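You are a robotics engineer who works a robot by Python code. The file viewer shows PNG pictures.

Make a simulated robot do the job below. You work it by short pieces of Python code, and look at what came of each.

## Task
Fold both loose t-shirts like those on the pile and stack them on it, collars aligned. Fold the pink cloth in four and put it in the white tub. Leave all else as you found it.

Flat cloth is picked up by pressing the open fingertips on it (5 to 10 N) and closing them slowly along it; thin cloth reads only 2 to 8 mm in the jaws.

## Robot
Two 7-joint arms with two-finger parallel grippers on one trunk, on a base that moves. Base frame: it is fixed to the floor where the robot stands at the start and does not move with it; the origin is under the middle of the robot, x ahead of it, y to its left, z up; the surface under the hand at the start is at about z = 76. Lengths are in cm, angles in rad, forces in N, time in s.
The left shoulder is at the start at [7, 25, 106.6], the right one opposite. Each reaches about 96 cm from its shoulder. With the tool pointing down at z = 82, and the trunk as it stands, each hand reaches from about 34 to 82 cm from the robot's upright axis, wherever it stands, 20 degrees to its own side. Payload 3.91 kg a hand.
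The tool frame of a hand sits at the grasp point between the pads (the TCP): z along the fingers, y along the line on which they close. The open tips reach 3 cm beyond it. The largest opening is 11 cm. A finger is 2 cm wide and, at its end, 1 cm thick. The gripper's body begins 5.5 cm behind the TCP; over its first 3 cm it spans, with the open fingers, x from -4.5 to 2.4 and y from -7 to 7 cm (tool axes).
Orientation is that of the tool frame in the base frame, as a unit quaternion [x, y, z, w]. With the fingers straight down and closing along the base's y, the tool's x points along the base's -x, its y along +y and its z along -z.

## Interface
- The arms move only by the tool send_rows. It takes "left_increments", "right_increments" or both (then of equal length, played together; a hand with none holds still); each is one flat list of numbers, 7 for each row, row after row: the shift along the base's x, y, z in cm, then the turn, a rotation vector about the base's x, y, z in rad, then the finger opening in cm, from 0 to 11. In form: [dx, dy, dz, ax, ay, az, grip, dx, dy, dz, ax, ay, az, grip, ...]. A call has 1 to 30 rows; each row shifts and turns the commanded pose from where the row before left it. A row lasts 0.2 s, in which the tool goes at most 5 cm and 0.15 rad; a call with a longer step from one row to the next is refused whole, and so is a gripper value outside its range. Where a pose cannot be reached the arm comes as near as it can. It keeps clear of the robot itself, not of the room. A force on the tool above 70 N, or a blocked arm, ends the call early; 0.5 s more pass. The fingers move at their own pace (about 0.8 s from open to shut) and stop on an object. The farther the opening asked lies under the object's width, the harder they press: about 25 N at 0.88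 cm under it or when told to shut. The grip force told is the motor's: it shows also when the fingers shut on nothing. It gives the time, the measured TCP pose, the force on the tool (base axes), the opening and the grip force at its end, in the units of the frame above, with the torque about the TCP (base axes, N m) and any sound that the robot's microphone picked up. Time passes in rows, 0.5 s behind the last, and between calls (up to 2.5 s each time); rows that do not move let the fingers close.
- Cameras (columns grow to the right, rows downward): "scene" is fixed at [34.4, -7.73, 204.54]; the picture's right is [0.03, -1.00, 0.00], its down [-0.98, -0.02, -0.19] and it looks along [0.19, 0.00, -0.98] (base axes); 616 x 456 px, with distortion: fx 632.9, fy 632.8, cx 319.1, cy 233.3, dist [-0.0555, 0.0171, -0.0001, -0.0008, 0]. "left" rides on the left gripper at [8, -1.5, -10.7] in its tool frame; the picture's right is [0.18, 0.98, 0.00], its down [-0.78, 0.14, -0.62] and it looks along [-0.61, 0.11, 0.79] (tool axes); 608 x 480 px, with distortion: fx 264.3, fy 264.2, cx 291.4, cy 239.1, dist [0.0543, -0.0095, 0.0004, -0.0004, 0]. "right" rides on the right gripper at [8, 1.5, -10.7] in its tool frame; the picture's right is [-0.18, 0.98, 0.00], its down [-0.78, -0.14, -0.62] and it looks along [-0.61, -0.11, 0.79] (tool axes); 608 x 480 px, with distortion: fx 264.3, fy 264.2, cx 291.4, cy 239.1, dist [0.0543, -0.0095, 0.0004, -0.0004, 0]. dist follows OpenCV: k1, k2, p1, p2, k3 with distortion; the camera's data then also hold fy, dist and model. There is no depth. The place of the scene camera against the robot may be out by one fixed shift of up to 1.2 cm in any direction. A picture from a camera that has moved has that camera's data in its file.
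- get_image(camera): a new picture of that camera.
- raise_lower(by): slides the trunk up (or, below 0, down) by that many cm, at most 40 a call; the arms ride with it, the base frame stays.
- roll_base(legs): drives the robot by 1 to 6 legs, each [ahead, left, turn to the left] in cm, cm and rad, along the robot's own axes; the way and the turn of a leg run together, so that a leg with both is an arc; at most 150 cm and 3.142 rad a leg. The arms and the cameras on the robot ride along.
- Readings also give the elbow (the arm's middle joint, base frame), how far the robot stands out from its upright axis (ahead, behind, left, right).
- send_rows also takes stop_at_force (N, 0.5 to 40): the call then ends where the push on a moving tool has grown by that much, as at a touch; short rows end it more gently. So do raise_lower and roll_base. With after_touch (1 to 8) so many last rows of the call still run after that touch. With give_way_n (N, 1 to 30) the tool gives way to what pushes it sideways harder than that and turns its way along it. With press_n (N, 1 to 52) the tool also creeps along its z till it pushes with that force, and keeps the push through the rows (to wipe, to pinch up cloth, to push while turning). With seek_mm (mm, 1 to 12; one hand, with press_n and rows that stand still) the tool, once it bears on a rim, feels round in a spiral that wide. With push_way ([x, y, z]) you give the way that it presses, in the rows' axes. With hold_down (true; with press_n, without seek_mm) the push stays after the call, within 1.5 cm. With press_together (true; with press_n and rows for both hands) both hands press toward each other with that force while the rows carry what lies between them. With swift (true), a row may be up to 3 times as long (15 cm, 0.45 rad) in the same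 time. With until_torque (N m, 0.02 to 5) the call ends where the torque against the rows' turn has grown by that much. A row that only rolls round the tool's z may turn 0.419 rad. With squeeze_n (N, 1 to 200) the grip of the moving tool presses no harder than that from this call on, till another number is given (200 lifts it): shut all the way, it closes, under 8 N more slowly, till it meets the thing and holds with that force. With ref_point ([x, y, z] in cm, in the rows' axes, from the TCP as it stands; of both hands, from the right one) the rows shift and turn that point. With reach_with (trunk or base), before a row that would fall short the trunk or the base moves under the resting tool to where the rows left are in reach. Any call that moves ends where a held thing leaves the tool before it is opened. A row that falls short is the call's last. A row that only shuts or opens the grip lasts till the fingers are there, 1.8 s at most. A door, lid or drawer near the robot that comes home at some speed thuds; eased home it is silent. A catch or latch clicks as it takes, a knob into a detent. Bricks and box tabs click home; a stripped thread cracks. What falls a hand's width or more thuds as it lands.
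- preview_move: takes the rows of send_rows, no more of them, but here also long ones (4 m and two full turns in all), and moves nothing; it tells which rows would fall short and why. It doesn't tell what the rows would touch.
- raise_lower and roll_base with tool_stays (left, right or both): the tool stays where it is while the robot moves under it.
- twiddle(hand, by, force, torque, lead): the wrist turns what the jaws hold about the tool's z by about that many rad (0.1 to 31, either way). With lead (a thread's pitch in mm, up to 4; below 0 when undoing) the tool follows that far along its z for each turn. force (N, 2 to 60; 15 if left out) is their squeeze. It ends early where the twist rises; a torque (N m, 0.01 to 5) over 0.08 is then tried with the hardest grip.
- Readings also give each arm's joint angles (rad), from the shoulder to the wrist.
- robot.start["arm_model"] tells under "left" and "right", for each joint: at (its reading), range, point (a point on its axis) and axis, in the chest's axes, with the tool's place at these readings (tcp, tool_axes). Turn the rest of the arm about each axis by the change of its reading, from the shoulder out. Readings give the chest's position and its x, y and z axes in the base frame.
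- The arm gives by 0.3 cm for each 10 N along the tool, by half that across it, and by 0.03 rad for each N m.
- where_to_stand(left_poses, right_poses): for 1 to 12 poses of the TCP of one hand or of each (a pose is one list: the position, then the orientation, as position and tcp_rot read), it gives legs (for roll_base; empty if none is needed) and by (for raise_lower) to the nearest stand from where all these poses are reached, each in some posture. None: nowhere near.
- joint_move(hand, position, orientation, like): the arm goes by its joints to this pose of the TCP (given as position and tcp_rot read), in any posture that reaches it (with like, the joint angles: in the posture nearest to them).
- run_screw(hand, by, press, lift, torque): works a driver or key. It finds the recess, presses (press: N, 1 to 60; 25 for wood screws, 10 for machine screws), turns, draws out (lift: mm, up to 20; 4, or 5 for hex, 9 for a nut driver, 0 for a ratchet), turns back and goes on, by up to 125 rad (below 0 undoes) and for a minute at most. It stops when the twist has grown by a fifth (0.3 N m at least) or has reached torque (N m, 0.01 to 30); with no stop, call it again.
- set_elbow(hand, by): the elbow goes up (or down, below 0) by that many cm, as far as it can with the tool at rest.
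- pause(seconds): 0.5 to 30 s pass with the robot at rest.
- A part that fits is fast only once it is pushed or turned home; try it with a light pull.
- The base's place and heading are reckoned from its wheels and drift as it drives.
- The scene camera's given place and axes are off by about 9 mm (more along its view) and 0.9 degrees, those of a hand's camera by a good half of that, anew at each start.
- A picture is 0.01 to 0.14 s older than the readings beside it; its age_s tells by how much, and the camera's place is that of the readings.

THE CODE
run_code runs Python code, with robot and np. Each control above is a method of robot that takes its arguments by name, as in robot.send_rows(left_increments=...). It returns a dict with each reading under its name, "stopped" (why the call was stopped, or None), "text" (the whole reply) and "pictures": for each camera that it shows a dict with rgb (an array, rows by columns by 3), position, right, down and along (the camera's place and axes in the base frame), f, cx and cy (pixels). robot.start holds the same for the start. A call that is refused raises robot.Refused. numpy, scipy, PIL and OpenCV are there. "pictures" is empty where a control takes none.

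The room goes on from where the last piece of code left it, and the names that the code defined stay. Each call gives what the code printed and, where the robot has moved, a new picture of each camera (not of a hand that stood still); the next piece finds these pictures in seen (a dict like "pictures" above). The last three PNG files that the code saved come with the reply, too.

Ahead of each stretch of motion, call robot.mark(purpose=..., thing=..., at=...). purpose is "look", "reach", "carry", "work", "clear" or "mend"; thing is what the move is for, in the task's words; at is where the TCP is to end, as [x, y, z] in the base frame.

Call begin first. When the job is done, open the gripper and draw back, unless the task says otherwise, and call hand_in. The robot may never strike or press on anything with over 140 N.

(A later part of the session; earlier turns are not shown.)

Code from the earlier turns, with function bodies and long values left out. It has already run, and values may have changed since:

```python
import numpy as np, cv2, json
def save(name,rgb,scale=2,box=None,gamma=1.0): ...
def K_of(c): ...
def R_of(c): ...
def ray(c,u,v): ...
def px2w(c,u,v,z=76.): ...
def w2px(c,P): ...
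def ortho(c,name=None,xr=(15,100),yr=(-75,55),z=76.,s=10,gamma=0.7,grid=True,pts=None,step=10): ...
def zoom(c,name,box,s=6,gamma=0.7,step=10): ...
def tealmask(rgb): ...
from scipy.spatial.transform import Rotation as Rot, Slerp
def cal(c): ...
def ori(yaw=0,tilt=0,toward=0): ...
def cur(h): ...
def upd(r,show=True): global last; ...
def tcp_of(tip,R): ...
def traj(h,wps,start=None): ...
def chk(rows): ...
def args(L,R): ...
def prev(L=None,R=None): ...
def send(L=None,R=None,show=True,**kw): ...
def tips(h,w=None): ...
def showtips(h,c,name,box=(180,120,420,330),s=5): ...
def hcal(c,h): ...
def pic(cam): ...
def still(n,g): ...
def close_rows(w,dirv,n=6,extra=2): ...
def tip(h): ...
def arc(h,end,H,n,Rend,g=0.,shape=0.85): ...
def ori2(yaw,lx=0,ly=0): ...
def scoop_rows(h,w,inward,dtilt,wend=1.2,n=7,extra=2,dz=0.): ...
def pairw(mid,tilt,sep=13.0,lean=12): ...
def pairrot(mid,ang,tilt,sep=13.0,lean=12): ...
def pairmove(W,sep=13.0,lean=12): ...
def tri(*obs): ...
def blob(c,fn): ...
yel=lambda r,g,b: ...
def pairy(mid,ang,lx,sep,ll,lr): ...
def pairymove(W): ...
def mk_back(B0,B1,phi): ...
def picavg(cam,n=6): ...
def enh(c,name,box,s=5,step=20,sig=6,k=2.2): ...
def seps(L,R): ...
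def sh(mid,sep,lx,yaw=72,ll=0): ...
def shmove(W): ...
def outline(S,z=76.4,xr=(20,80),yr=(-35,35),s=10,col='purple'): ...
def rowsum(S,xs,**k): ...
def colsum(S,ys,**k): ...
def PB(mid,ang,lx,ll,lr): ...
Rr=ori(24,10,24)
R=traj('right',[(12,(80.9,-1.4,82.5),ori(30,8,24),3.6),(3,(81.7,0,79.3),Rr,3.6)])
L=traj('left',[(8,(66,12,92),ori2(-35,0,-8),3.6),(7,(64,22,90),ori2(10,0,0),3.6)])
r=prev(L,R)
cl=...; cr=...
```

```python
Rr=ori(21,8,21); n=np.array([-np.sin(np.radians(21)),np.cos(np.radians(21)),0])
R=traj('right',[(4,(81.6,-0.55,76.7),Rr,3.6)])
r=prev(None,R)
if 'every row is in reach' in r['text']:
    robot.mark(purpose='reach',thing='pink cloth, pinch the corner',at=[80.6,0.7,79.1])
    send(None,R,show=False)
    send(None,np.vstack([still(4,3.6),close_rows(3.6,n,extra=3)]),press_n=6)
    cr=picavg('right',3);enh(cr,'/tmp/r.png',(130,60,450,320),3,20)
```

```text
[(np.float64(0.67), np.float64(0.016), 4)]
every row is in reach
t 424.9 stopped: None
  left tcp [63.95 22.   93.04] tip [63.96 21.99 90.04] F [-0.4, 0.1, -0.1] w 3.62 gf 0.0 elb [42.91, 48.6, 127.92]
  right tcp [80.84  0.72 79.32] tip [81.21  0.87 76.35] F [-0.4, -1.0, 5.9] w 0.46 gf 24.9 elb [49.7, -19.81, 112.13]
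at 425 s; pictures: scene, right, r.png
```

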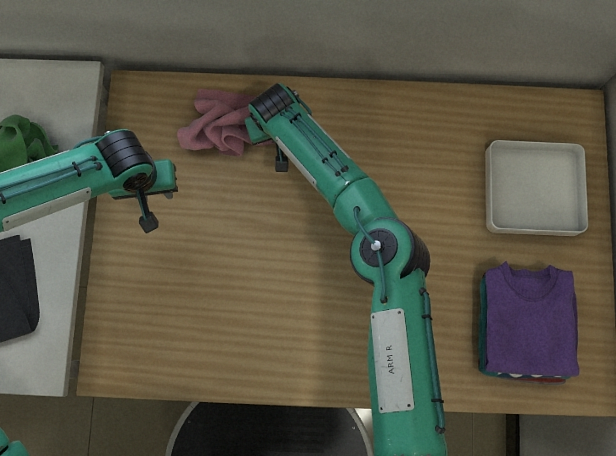

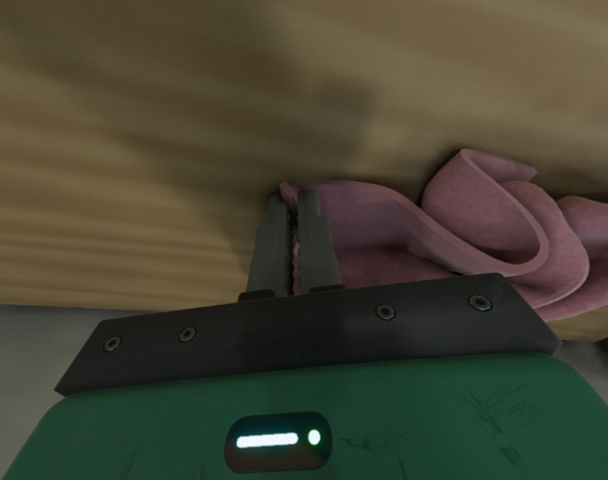

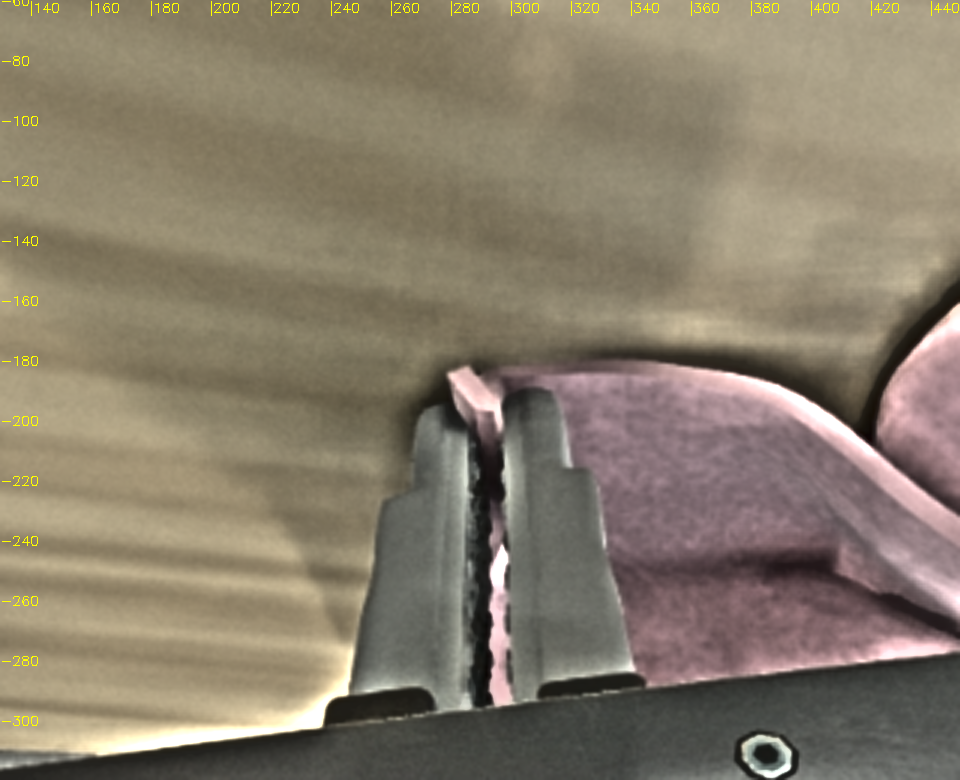

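```python
R=traj('right',[(4,(78.5,-1.5,80),ori(25,10,40),0),(13,(54,-17,81.5),ori(48,20,45),0)])
r=prev(None,R)
if 'every row is in reach' in r['text']:
    robot.mark(purpose='work',thing='pink cloth, draw it nearer and open',at=[53.3,-17.7,84.3])
    send(None,R)
    cl=picavg('left',3);cr=picavg('right',3);S=picavg('scene',4)
    enh(cl,'/tmp/l.png',(0,0,608,330),2,50);enh(cr,'/tmp/r.png',(0,0,608,330),2,50)
    ortho(S,'/tmp/s.png',(48,96),(-24,26),z=76.5,s=18,gamma=0.6,step=5)
```

```text
[(np.float64(3.21), np.float64(0.033), 17)]
every row is in reach
t 428.9 stopped: None
  left tcp [64.04 21.93 92.95] tip [64.05 21.92 89.95] F [-0.1, 0.2, -0.5] w 3.62 gf 0.0 elb [42.88, 48.6, 127.71]
  right tcp [ 53.2  -17.63  84.02] tip [ 53.93 -16.91  81.2 ] F [0.2, 0.9, -0.9] w 0.43 gf 25.0 elb [36.6, -52.8, 119.61]
at 429 s; pictures: scene, right, l.png, r.png, s.png
```

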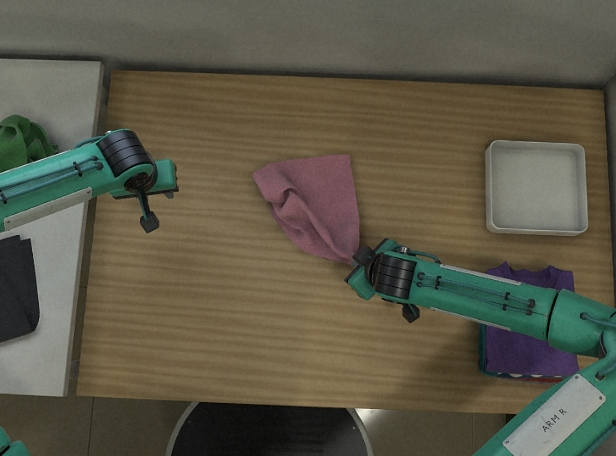

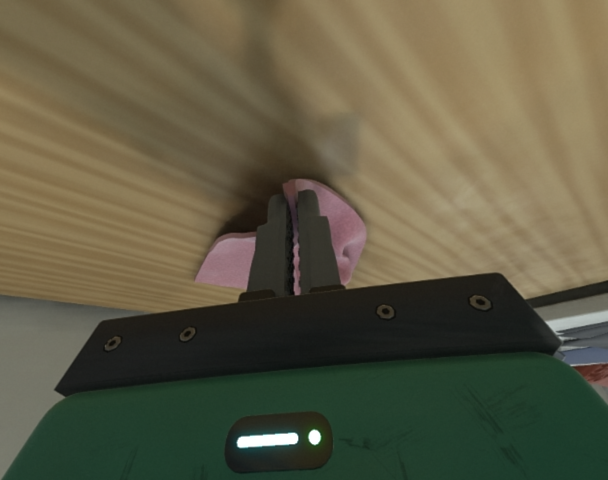

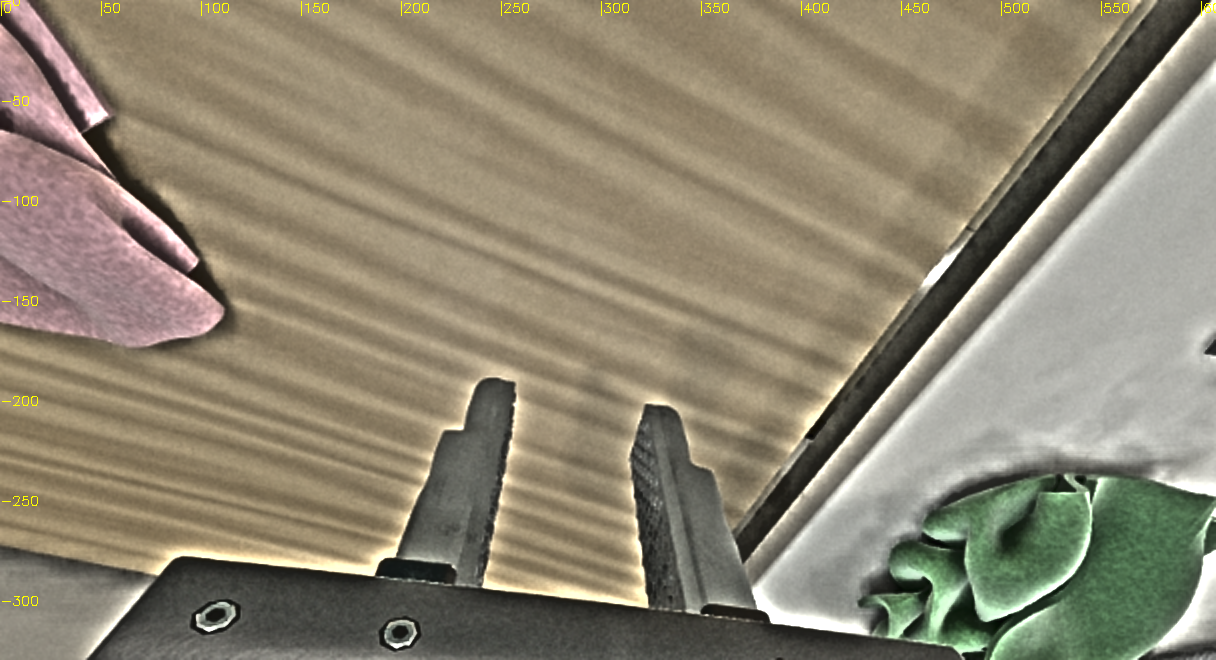

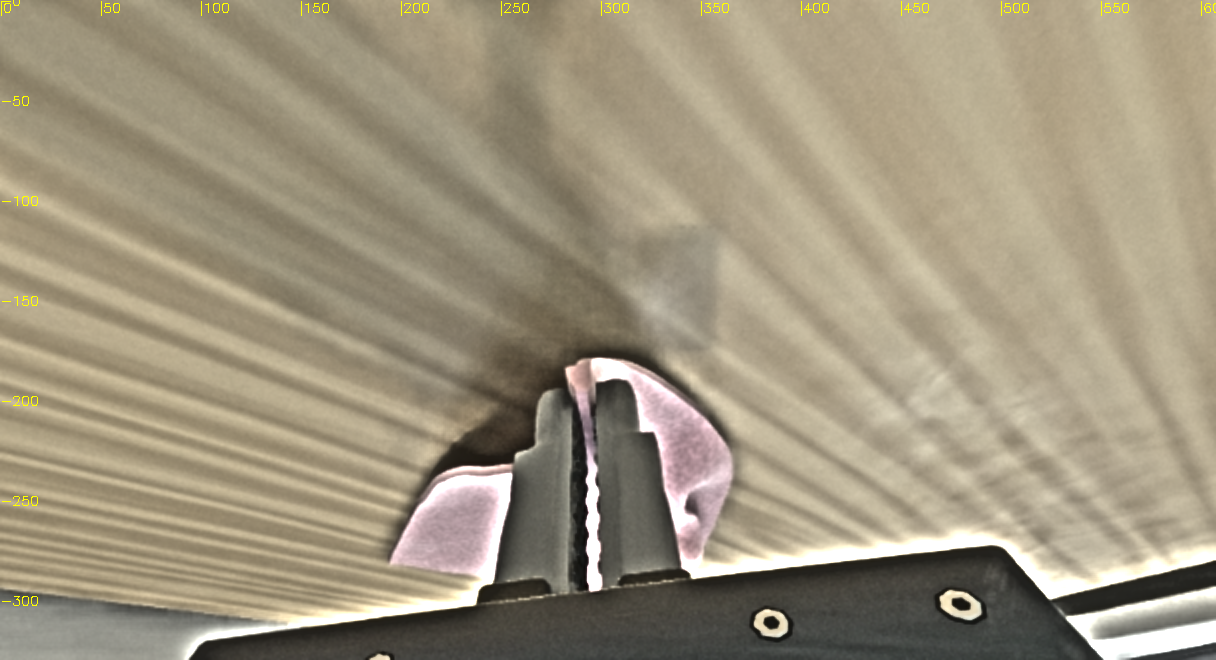

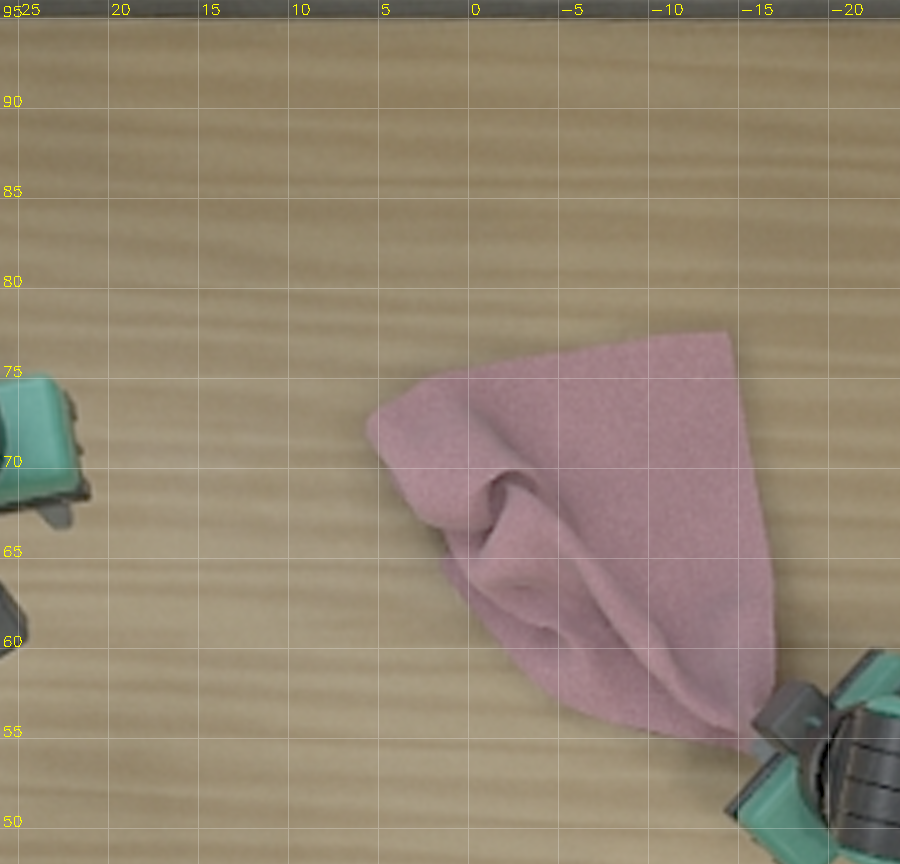

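```python
Rl=ori(10,18,10)
L=traj('left',[(12,(74.8,-11.5,82.5),ori(10,18,4),3.6),(3,(75.8,-13.4,79.0),Rl,3.6)])
r=prev(L,None)
if 'every row is in reach' in r['text']:
    robot.mark(purpose='reach',thing='pink cloth, second corner',at=[74.8,-13.6,79.4])
    send(L,None)
    cl=picavg('left',3);enh(cl,'/tmp/l.png',(130,40,450,320),3,20)
```

```text
[(np.float64(4.56), np.float64(0.026), 15)]
every row is in reach
t 433.5 stopped: None
  left tcp [ 74.87 -13.52  81.84] tip [ 75.8  -13.36  78.99] F [-0.7, 0.5, -0.3] w 3.62 gf 0.1 elb [47.2, 13.1, 112.88]
  right tcp [ 53.13 -17.77  84.04] tip [ 53.86 -17.05  81.22] F [0.0, 1.0, -0.8] w 0.43 gf 26.0 elb [36.7, -52.7, 119.8]
at 433 s; pictures: scene, left, l.png
```

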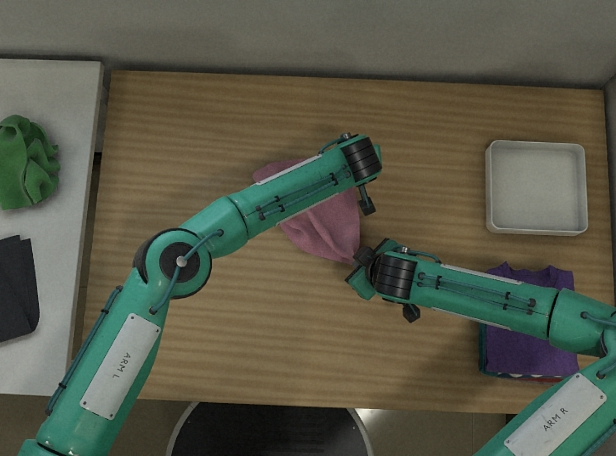

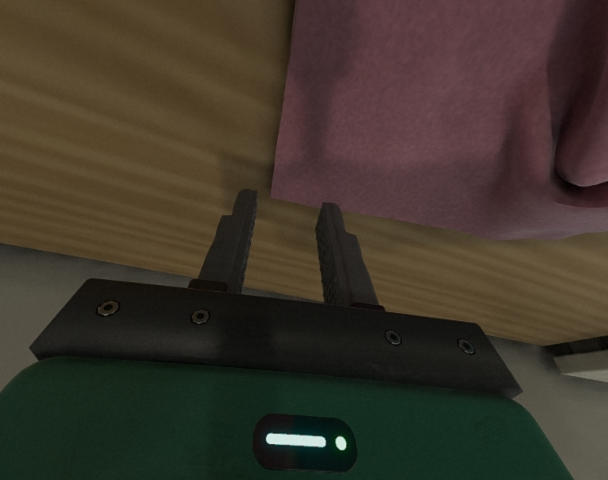

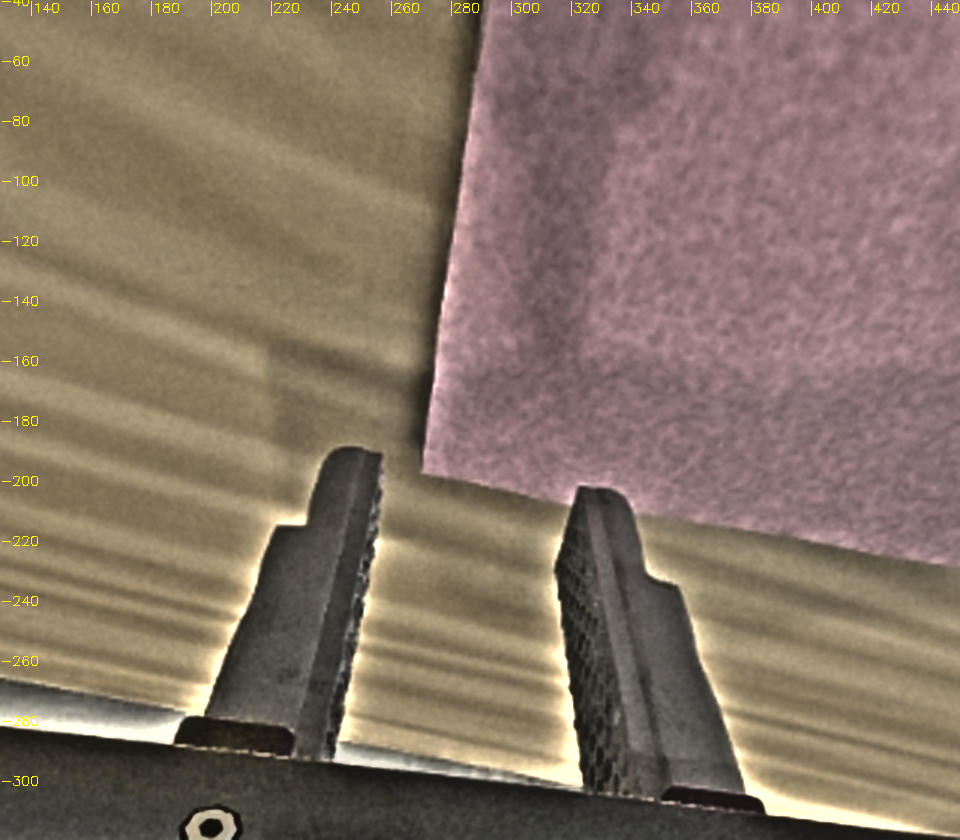

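```python
Bc=px2w(cl,270,197,76.25); E=px2w(cl,283,100,76.25); u=(Bc-E)/np.linalg.norm(Bc-E); hd=np.degrees(np.arctan2(u[1],u[0])); n=np.array([-u[1],u[0],0])
print(Bc.round(2),hd,px2w(cl,420,224,76.25).round(1))
c=Bc-1.6*u+1.5*n; Rl=ori(hd,17,hd)
L=traj('left',[(4,(c[0],c[1],76.8),Rl,3.6)])
r=prev(L,None)
if 'every row is in reach' in r['text'] and np.linalg.norm(c[:2]-tip('left')[:2])<1.5:
    robot.mark(purpose='reach',thing='pink cloth, pinch the second corner',at=[float(c[0]-1),float(c[1]+1.4),79.3])
    send(L,None,show=False)
    send(np.vstack([still(4,3.6),close_rows(3.6,n,extra=3)]),None,press_n=6)
    cl=picavg('left',3);enh(cl,'/tmp/l.png',(130,40,450,320),3,20)
```

```text
[ 77.95 -14.11  76.25] 10.324959331754863 [76.4 -2.5 76.2]
[(np.float64(0.56), np.float64(0.006), 4)]
every row is in reach
t 437.5 stopped: None
  left tcp [ 75.16 -11.59  79.18] tip [ 76.02 -11.42  76.31] F [0.1, -1.0, 6.3] w 0.46 gf 25.2 elb [47.22, 14.0, 111.02]
  right tcp [ 53.1  -17.78  84.06] tip [ 53.83 -17.05  81.24] F [-0.1, 1.2, -1.0] w 0.43 gf 25.2 elb [36.7, -52.7, 119.8]
at 438 s; pictures: scene, left, l.png
```

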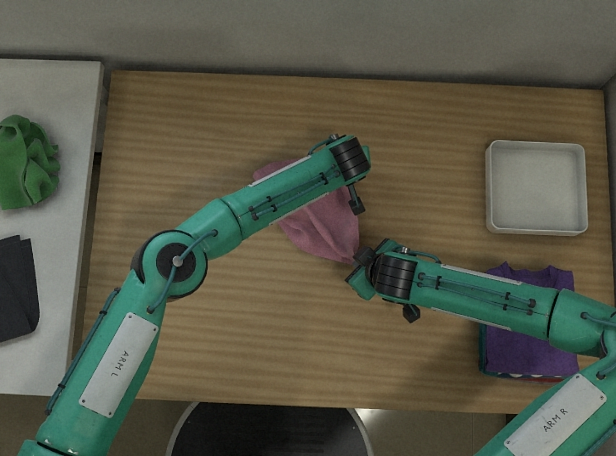

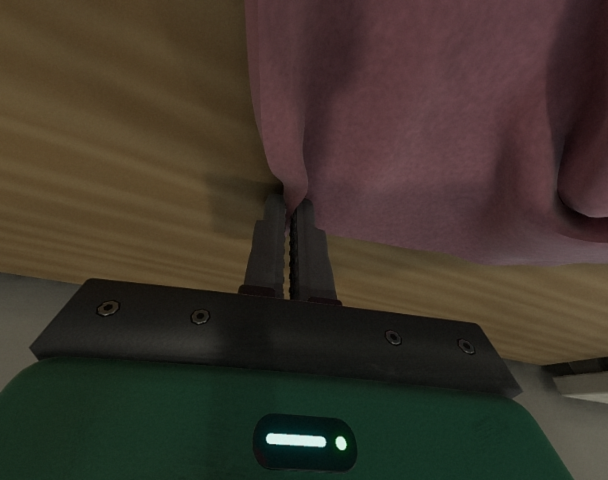

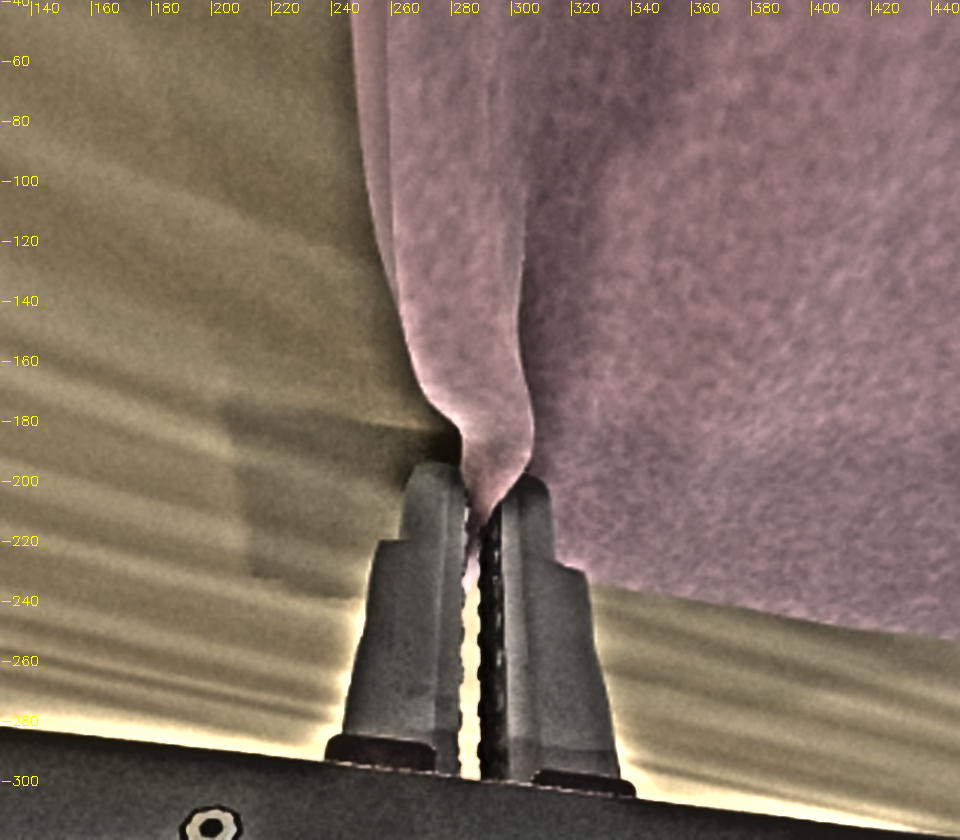

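```python
def pk(mid,sep,ly,ang=0):
    mid=np.array(mid,float);Rz=Rot.from_euler('z',ang,degrees=True)
    return (mid+Rz.apply([sep/2,0,0]),Rz*ori2(0,15,ly)),(mid-Rz.apply([sep/2,0,0]),Rz*ori2(0,8,ly))
def pkmove(W):
    return traj('left',[(w[0],*pk(*w[1:5])[0],w[5]) for w in W]),traj('right',[(w[0],*pk(*w[1:5])[1],w[5]) for w in W])
W=[(7,(63,-9.5,88),23.1,5,12,0),(8,(58.5,2,100),23.2,5,4,0),(6,(56,11,104.5),23.2,5,0,0)]
L,R=pkmove(W); print(seps(L,R)); r=prev(L,R)
if 'every row is in reach' in r['text']:
    robot.mark(purpose='carry',thing='pink cloth, lift by two corners to lay it flat',at=[66.8,10.7,107.4])
    send(L,R)
    cl=picavg('left',3);cr=picavg('right',3);S=picavg('scene',3)
    enh(cl,'/tmp/l.png',(0,0,608,330),2,50);enh(cr,'/tmp/r.png',(0,0,608,330),2,50);zoom(S,'/tmp/s.png',(130,100,400,360),3,0.6,0)
```

```text
[23.3, 23.2, 23.1, 23.1, 23.1, 23.1, 23.1, 23.1, 23.1, 23.1, 23.2, 23.2, 23.2, 23.2, 23.2, 23.2, 23.2, 23.2, 23.2, 23.2, 23.2]
[(np.float64(2.18), np.float64(0.017), 21), (np.float64(2.58), np.float64(0.092), 21)]
every row is in reach
t 442.9 stopped: None
  left tcp [ 66.83  10.85 107.08] tip [ 67.59  11.1  104.19] F [-0.5, 0.3, -0.4] w 0.43 gf 24.8 elb [45.11, 41.91, 131.79]
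  right tcp [ 44.01  10.88 107.41] tip [ 44.42  11.13 104.45] F [0.0, 0.6, -0.8] w 0.43 gf 25.2 elb [47.4, -26.59, 133.29]
at 445 s; pictures: scene, right, left, l.png, r.png, s.png
```

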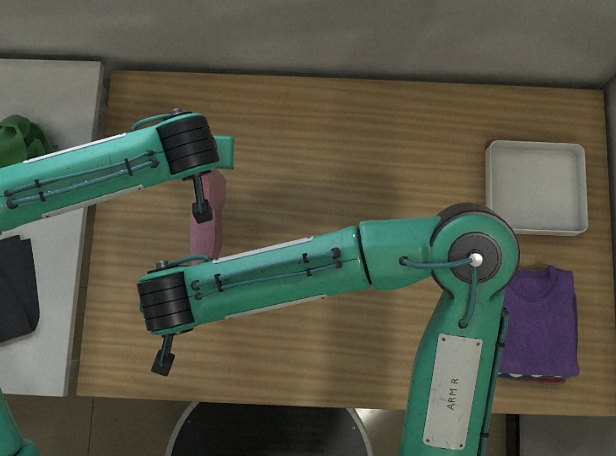

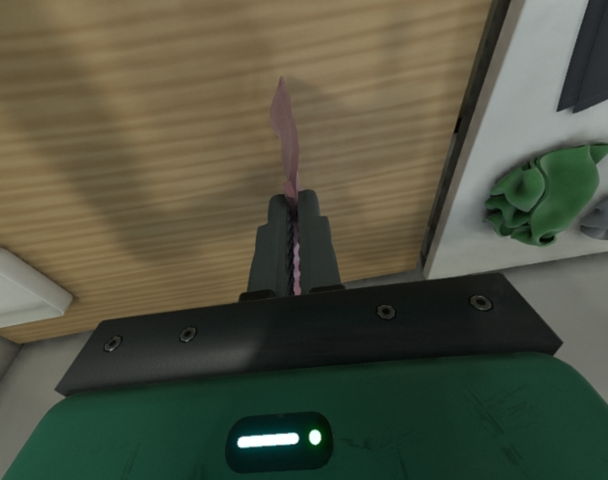

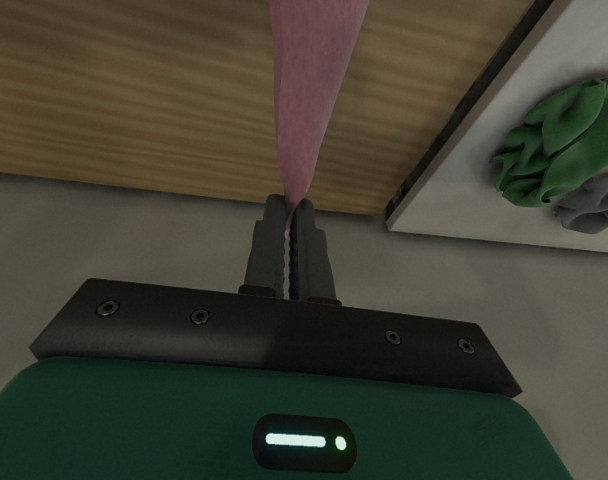

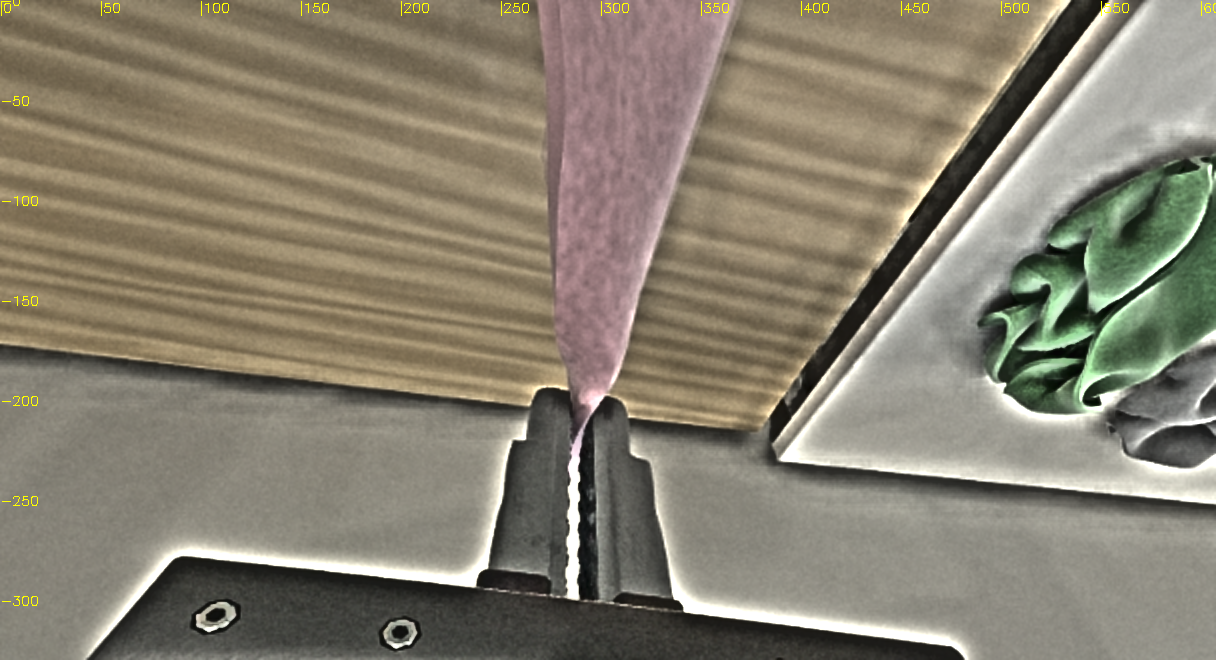

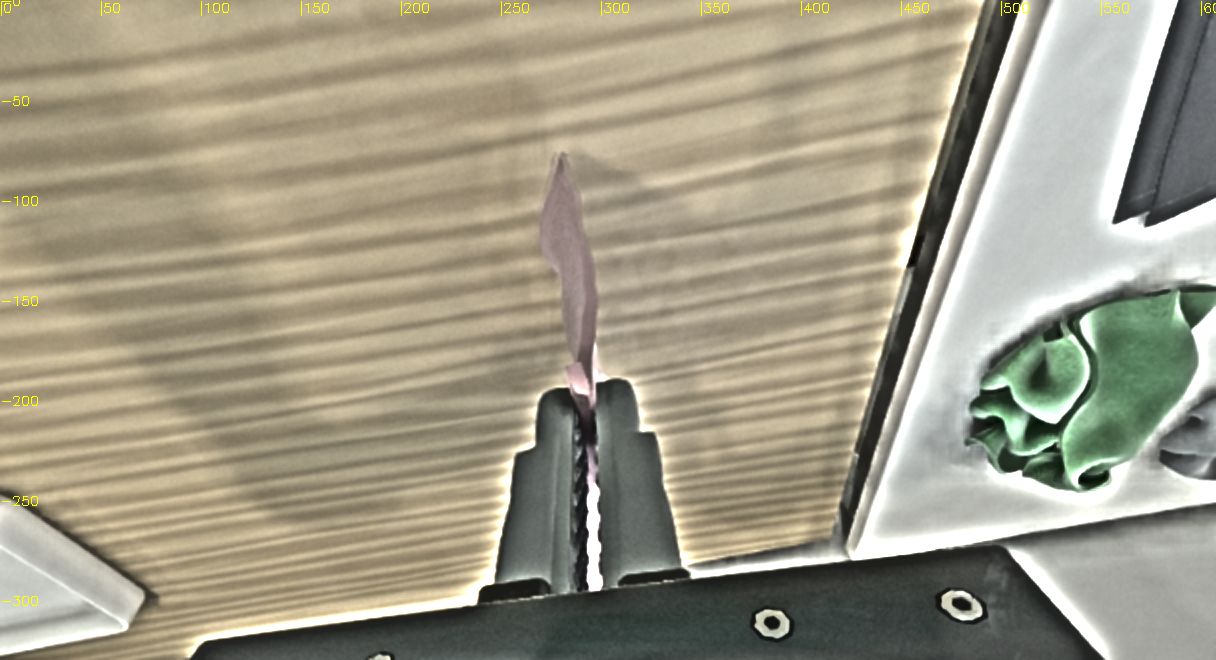

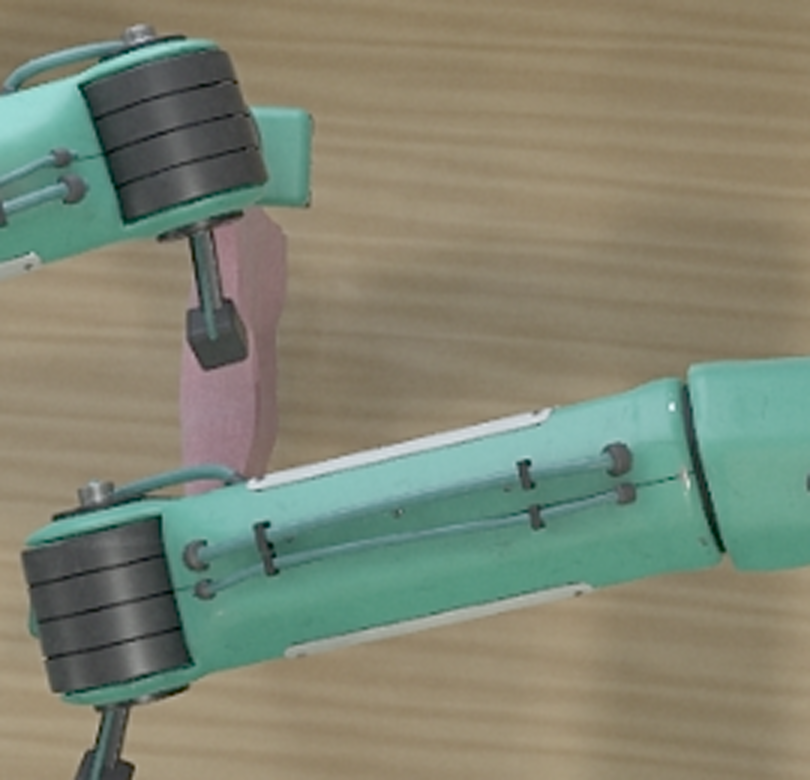

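```python
print([px2w(cr,281,77,z).round(1).tolist() for z in (79,81,83)])
W=[(3,(56,11,100.6),23.4,8,0,0),(4,(56,3.5,96.6),23.4,14,0,0),(5,(56,-5.2,89.6),23.4,16,0,0),(5,(56,-11.8,81.8),23.4,16,0,0)]
L,R=pkmove(W); r=prev(L,R)
if 'every row is in reach' in r['text']:
    robot.mark(purpose='carry',thing='pink cloth, lay it flat',at=[66.9,-12.6,84.6])
    send(L,R)
    cl=picavg('left',3);cr=picavg('right',3);S=picavg('scene',4)
    enh(cl,'/tmp/l.png',(0,0,608,330),2,50);enh(cr,'/tmp/r.png',(0,0,608,330),2,50);ortho(S,'/tmp/s.png',(35,78),(-22,22),z=76.3,s=20,gamma=0.6,step=5)
```

```text
[[44.2, 12.4, 79.0], [43.7, 12.4, 81.0], [43.1, 12.3, 83.0]]
[(np.float64(2.7), np.float64(0.026), 17), (np.float64(2.69), np.float64(0.026), 17)]
every row is in reach
t 449.8 stopped: None
  left tcp [ 66.95 -12.69  84.59] tip [ 67.7  -11.86  81.81] F [-0.4, 0.0, -0.4] w 0.43 gf 24.6 elb [47.82, 14.01, 115.49]
  right tcp [ 43.98 -12.71  84.57] tip [ 44.38 -11.89  81.71] F [0.2, 0.9, -0.6] w 0.43 gf 24.5 elb [38.09, -51.5, 118.01]
at 450 s; pictures: scene, right, left, l.png, r.png, s.png
```

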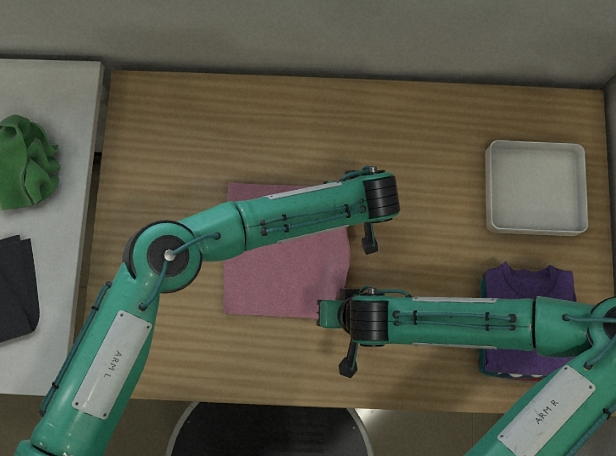

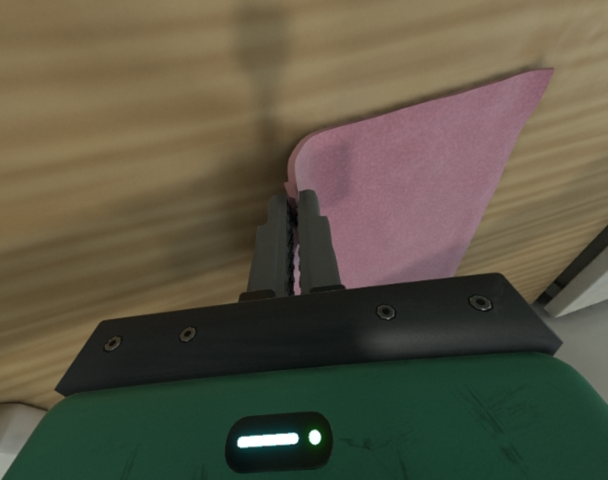

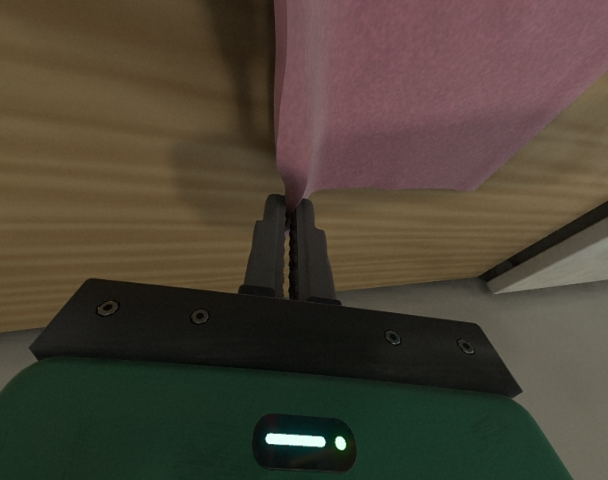

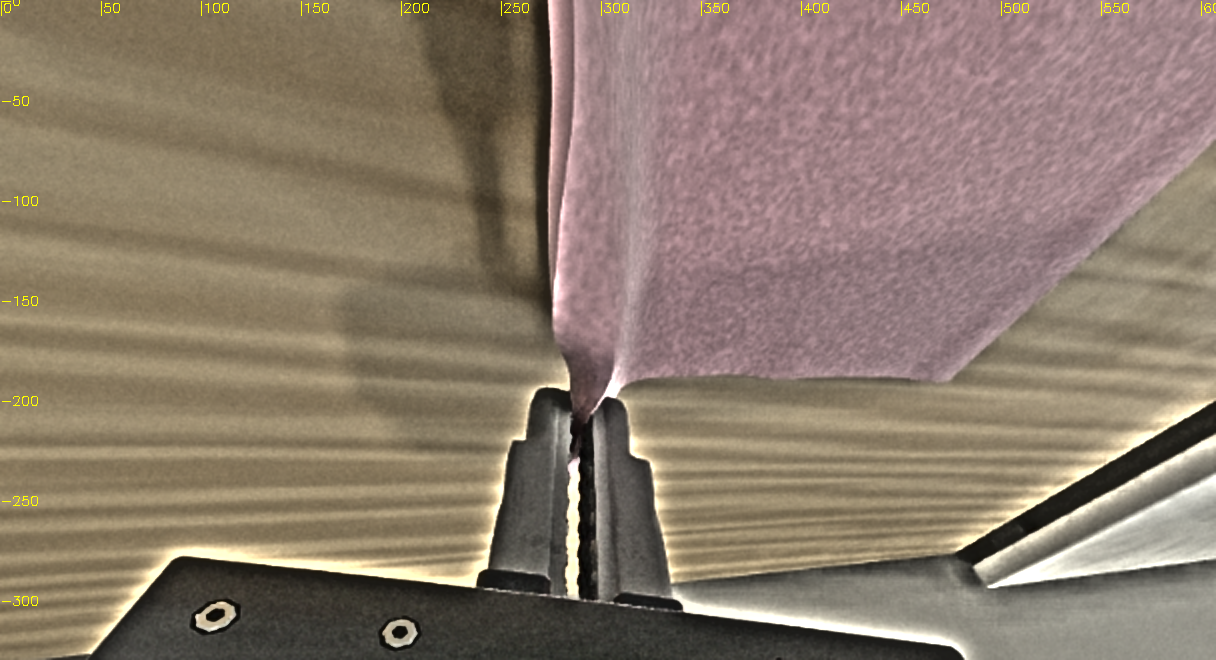

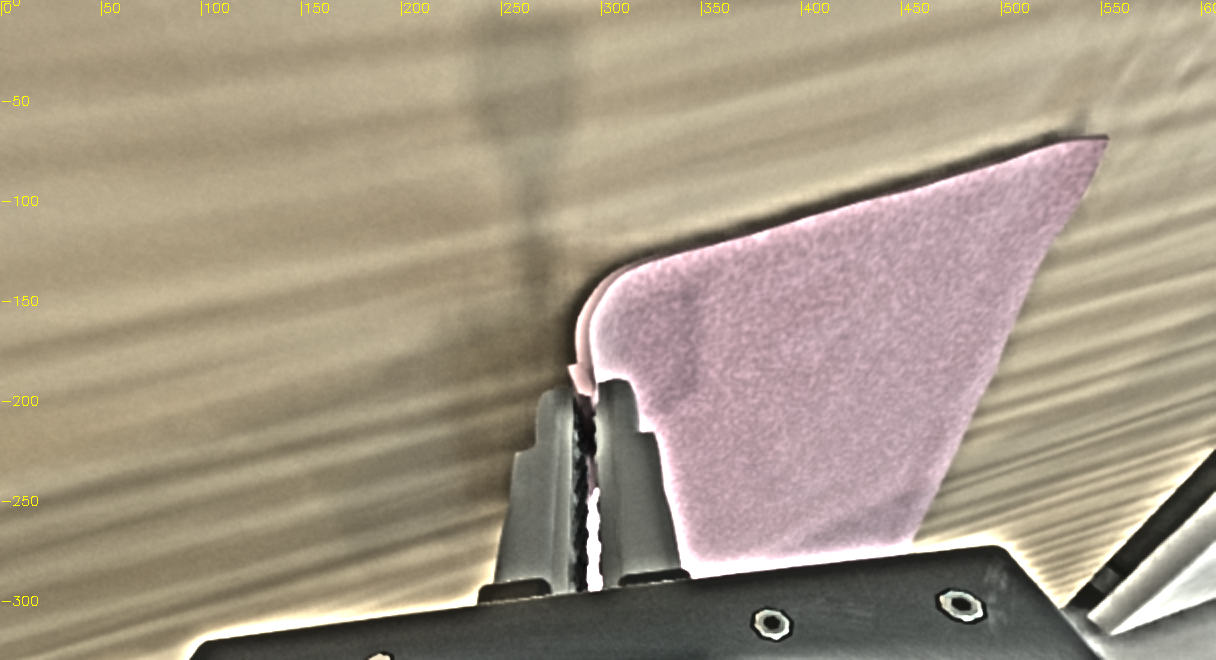

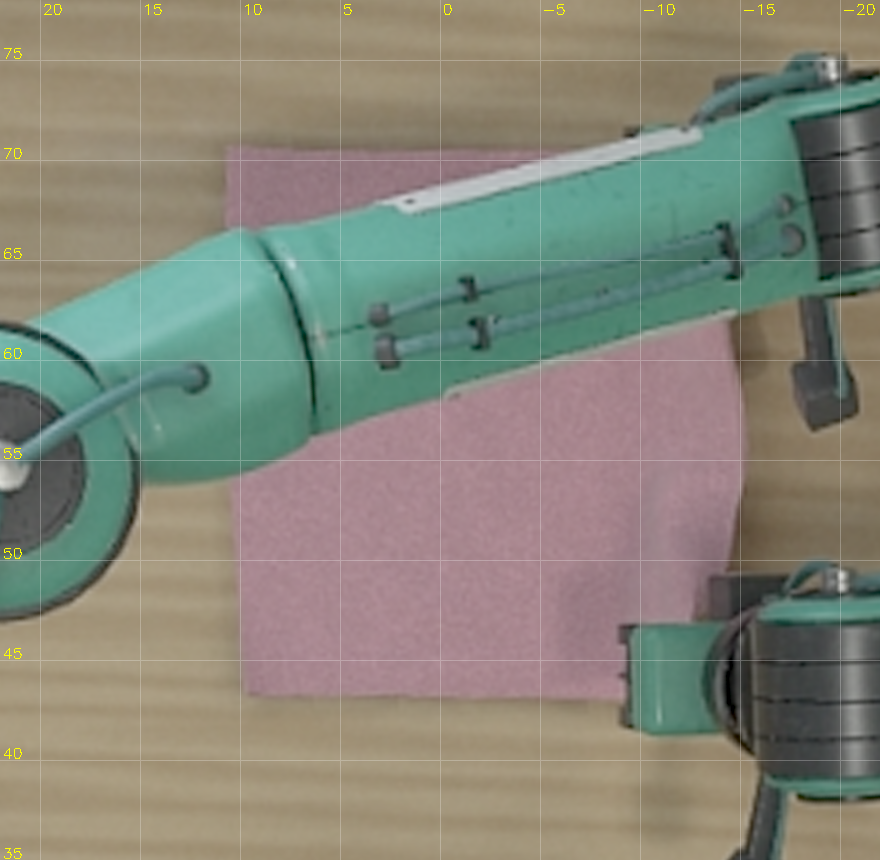

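```python
Cc=px2w(cl,474,190,76.25);Dc=px2w(cr,553,69,76.25);print(Cc.round(1),Dc.round(1))
L=arc('left',(68.7,7.5,77.9),5.5,16,ori2(1.5,13,-33)); R=arc('right',(45.1,6.8,77.9),5.5,16,ori2(1.5,6,-30))
print(seps(L,R)); r=prev(L,R)
if 'every row is in reach' in r['text']:
    robot.mark(purpose='work',thing='pink cloth, first fold',at=[68.1,9.1,80.4])
    send(L,R)
    cl=picavg('left',3);cr=picavg('right',3);S=picavg('scene',4)
    enh(cl,'/tmp/l.png',(0,0,608,330),2,50);enh(cr,'/tmp/r.png',(0,0,608,330),2,50);ortho(S,'/tmp/s.png',(35,78),(-22,22),z=76.5,s=20,gamma=0.6,step=5)
```

```text
[70.8 11.1 76.2] [43.4 11.1 76.2]
[23.3, 23.3, 23.3, 23.4, 23.4, 23.4, 23.4, 23.5, 23.5, 23.5, 23.5, 23.6, 23.6, 23.6, 23.6, 23.6]
[(np.float64(2.22), np.float64(0.067), 16), (np.float64(2.14), np.float64(0.062), 16)]
every row is in reach
t 454.1 stopped: None
  left tcp [68.14  9.16 80.45] tip [68.71  7.52 78.  ] F [-0.5, 0.2, -0.3] w 0.43 gf 25.5 elb [43.59, 47.3, 109.4]
  right tcp [44.79  8.34 80.44] tip [45.08  6.86 77.85] F [0.3, 1.0, -0.3] w 0.41 gf 25.3 elb [49.19, -13.59, 115.8]
at 454 s; pictures: scene, right, left, l.png, r.png, s.png
```

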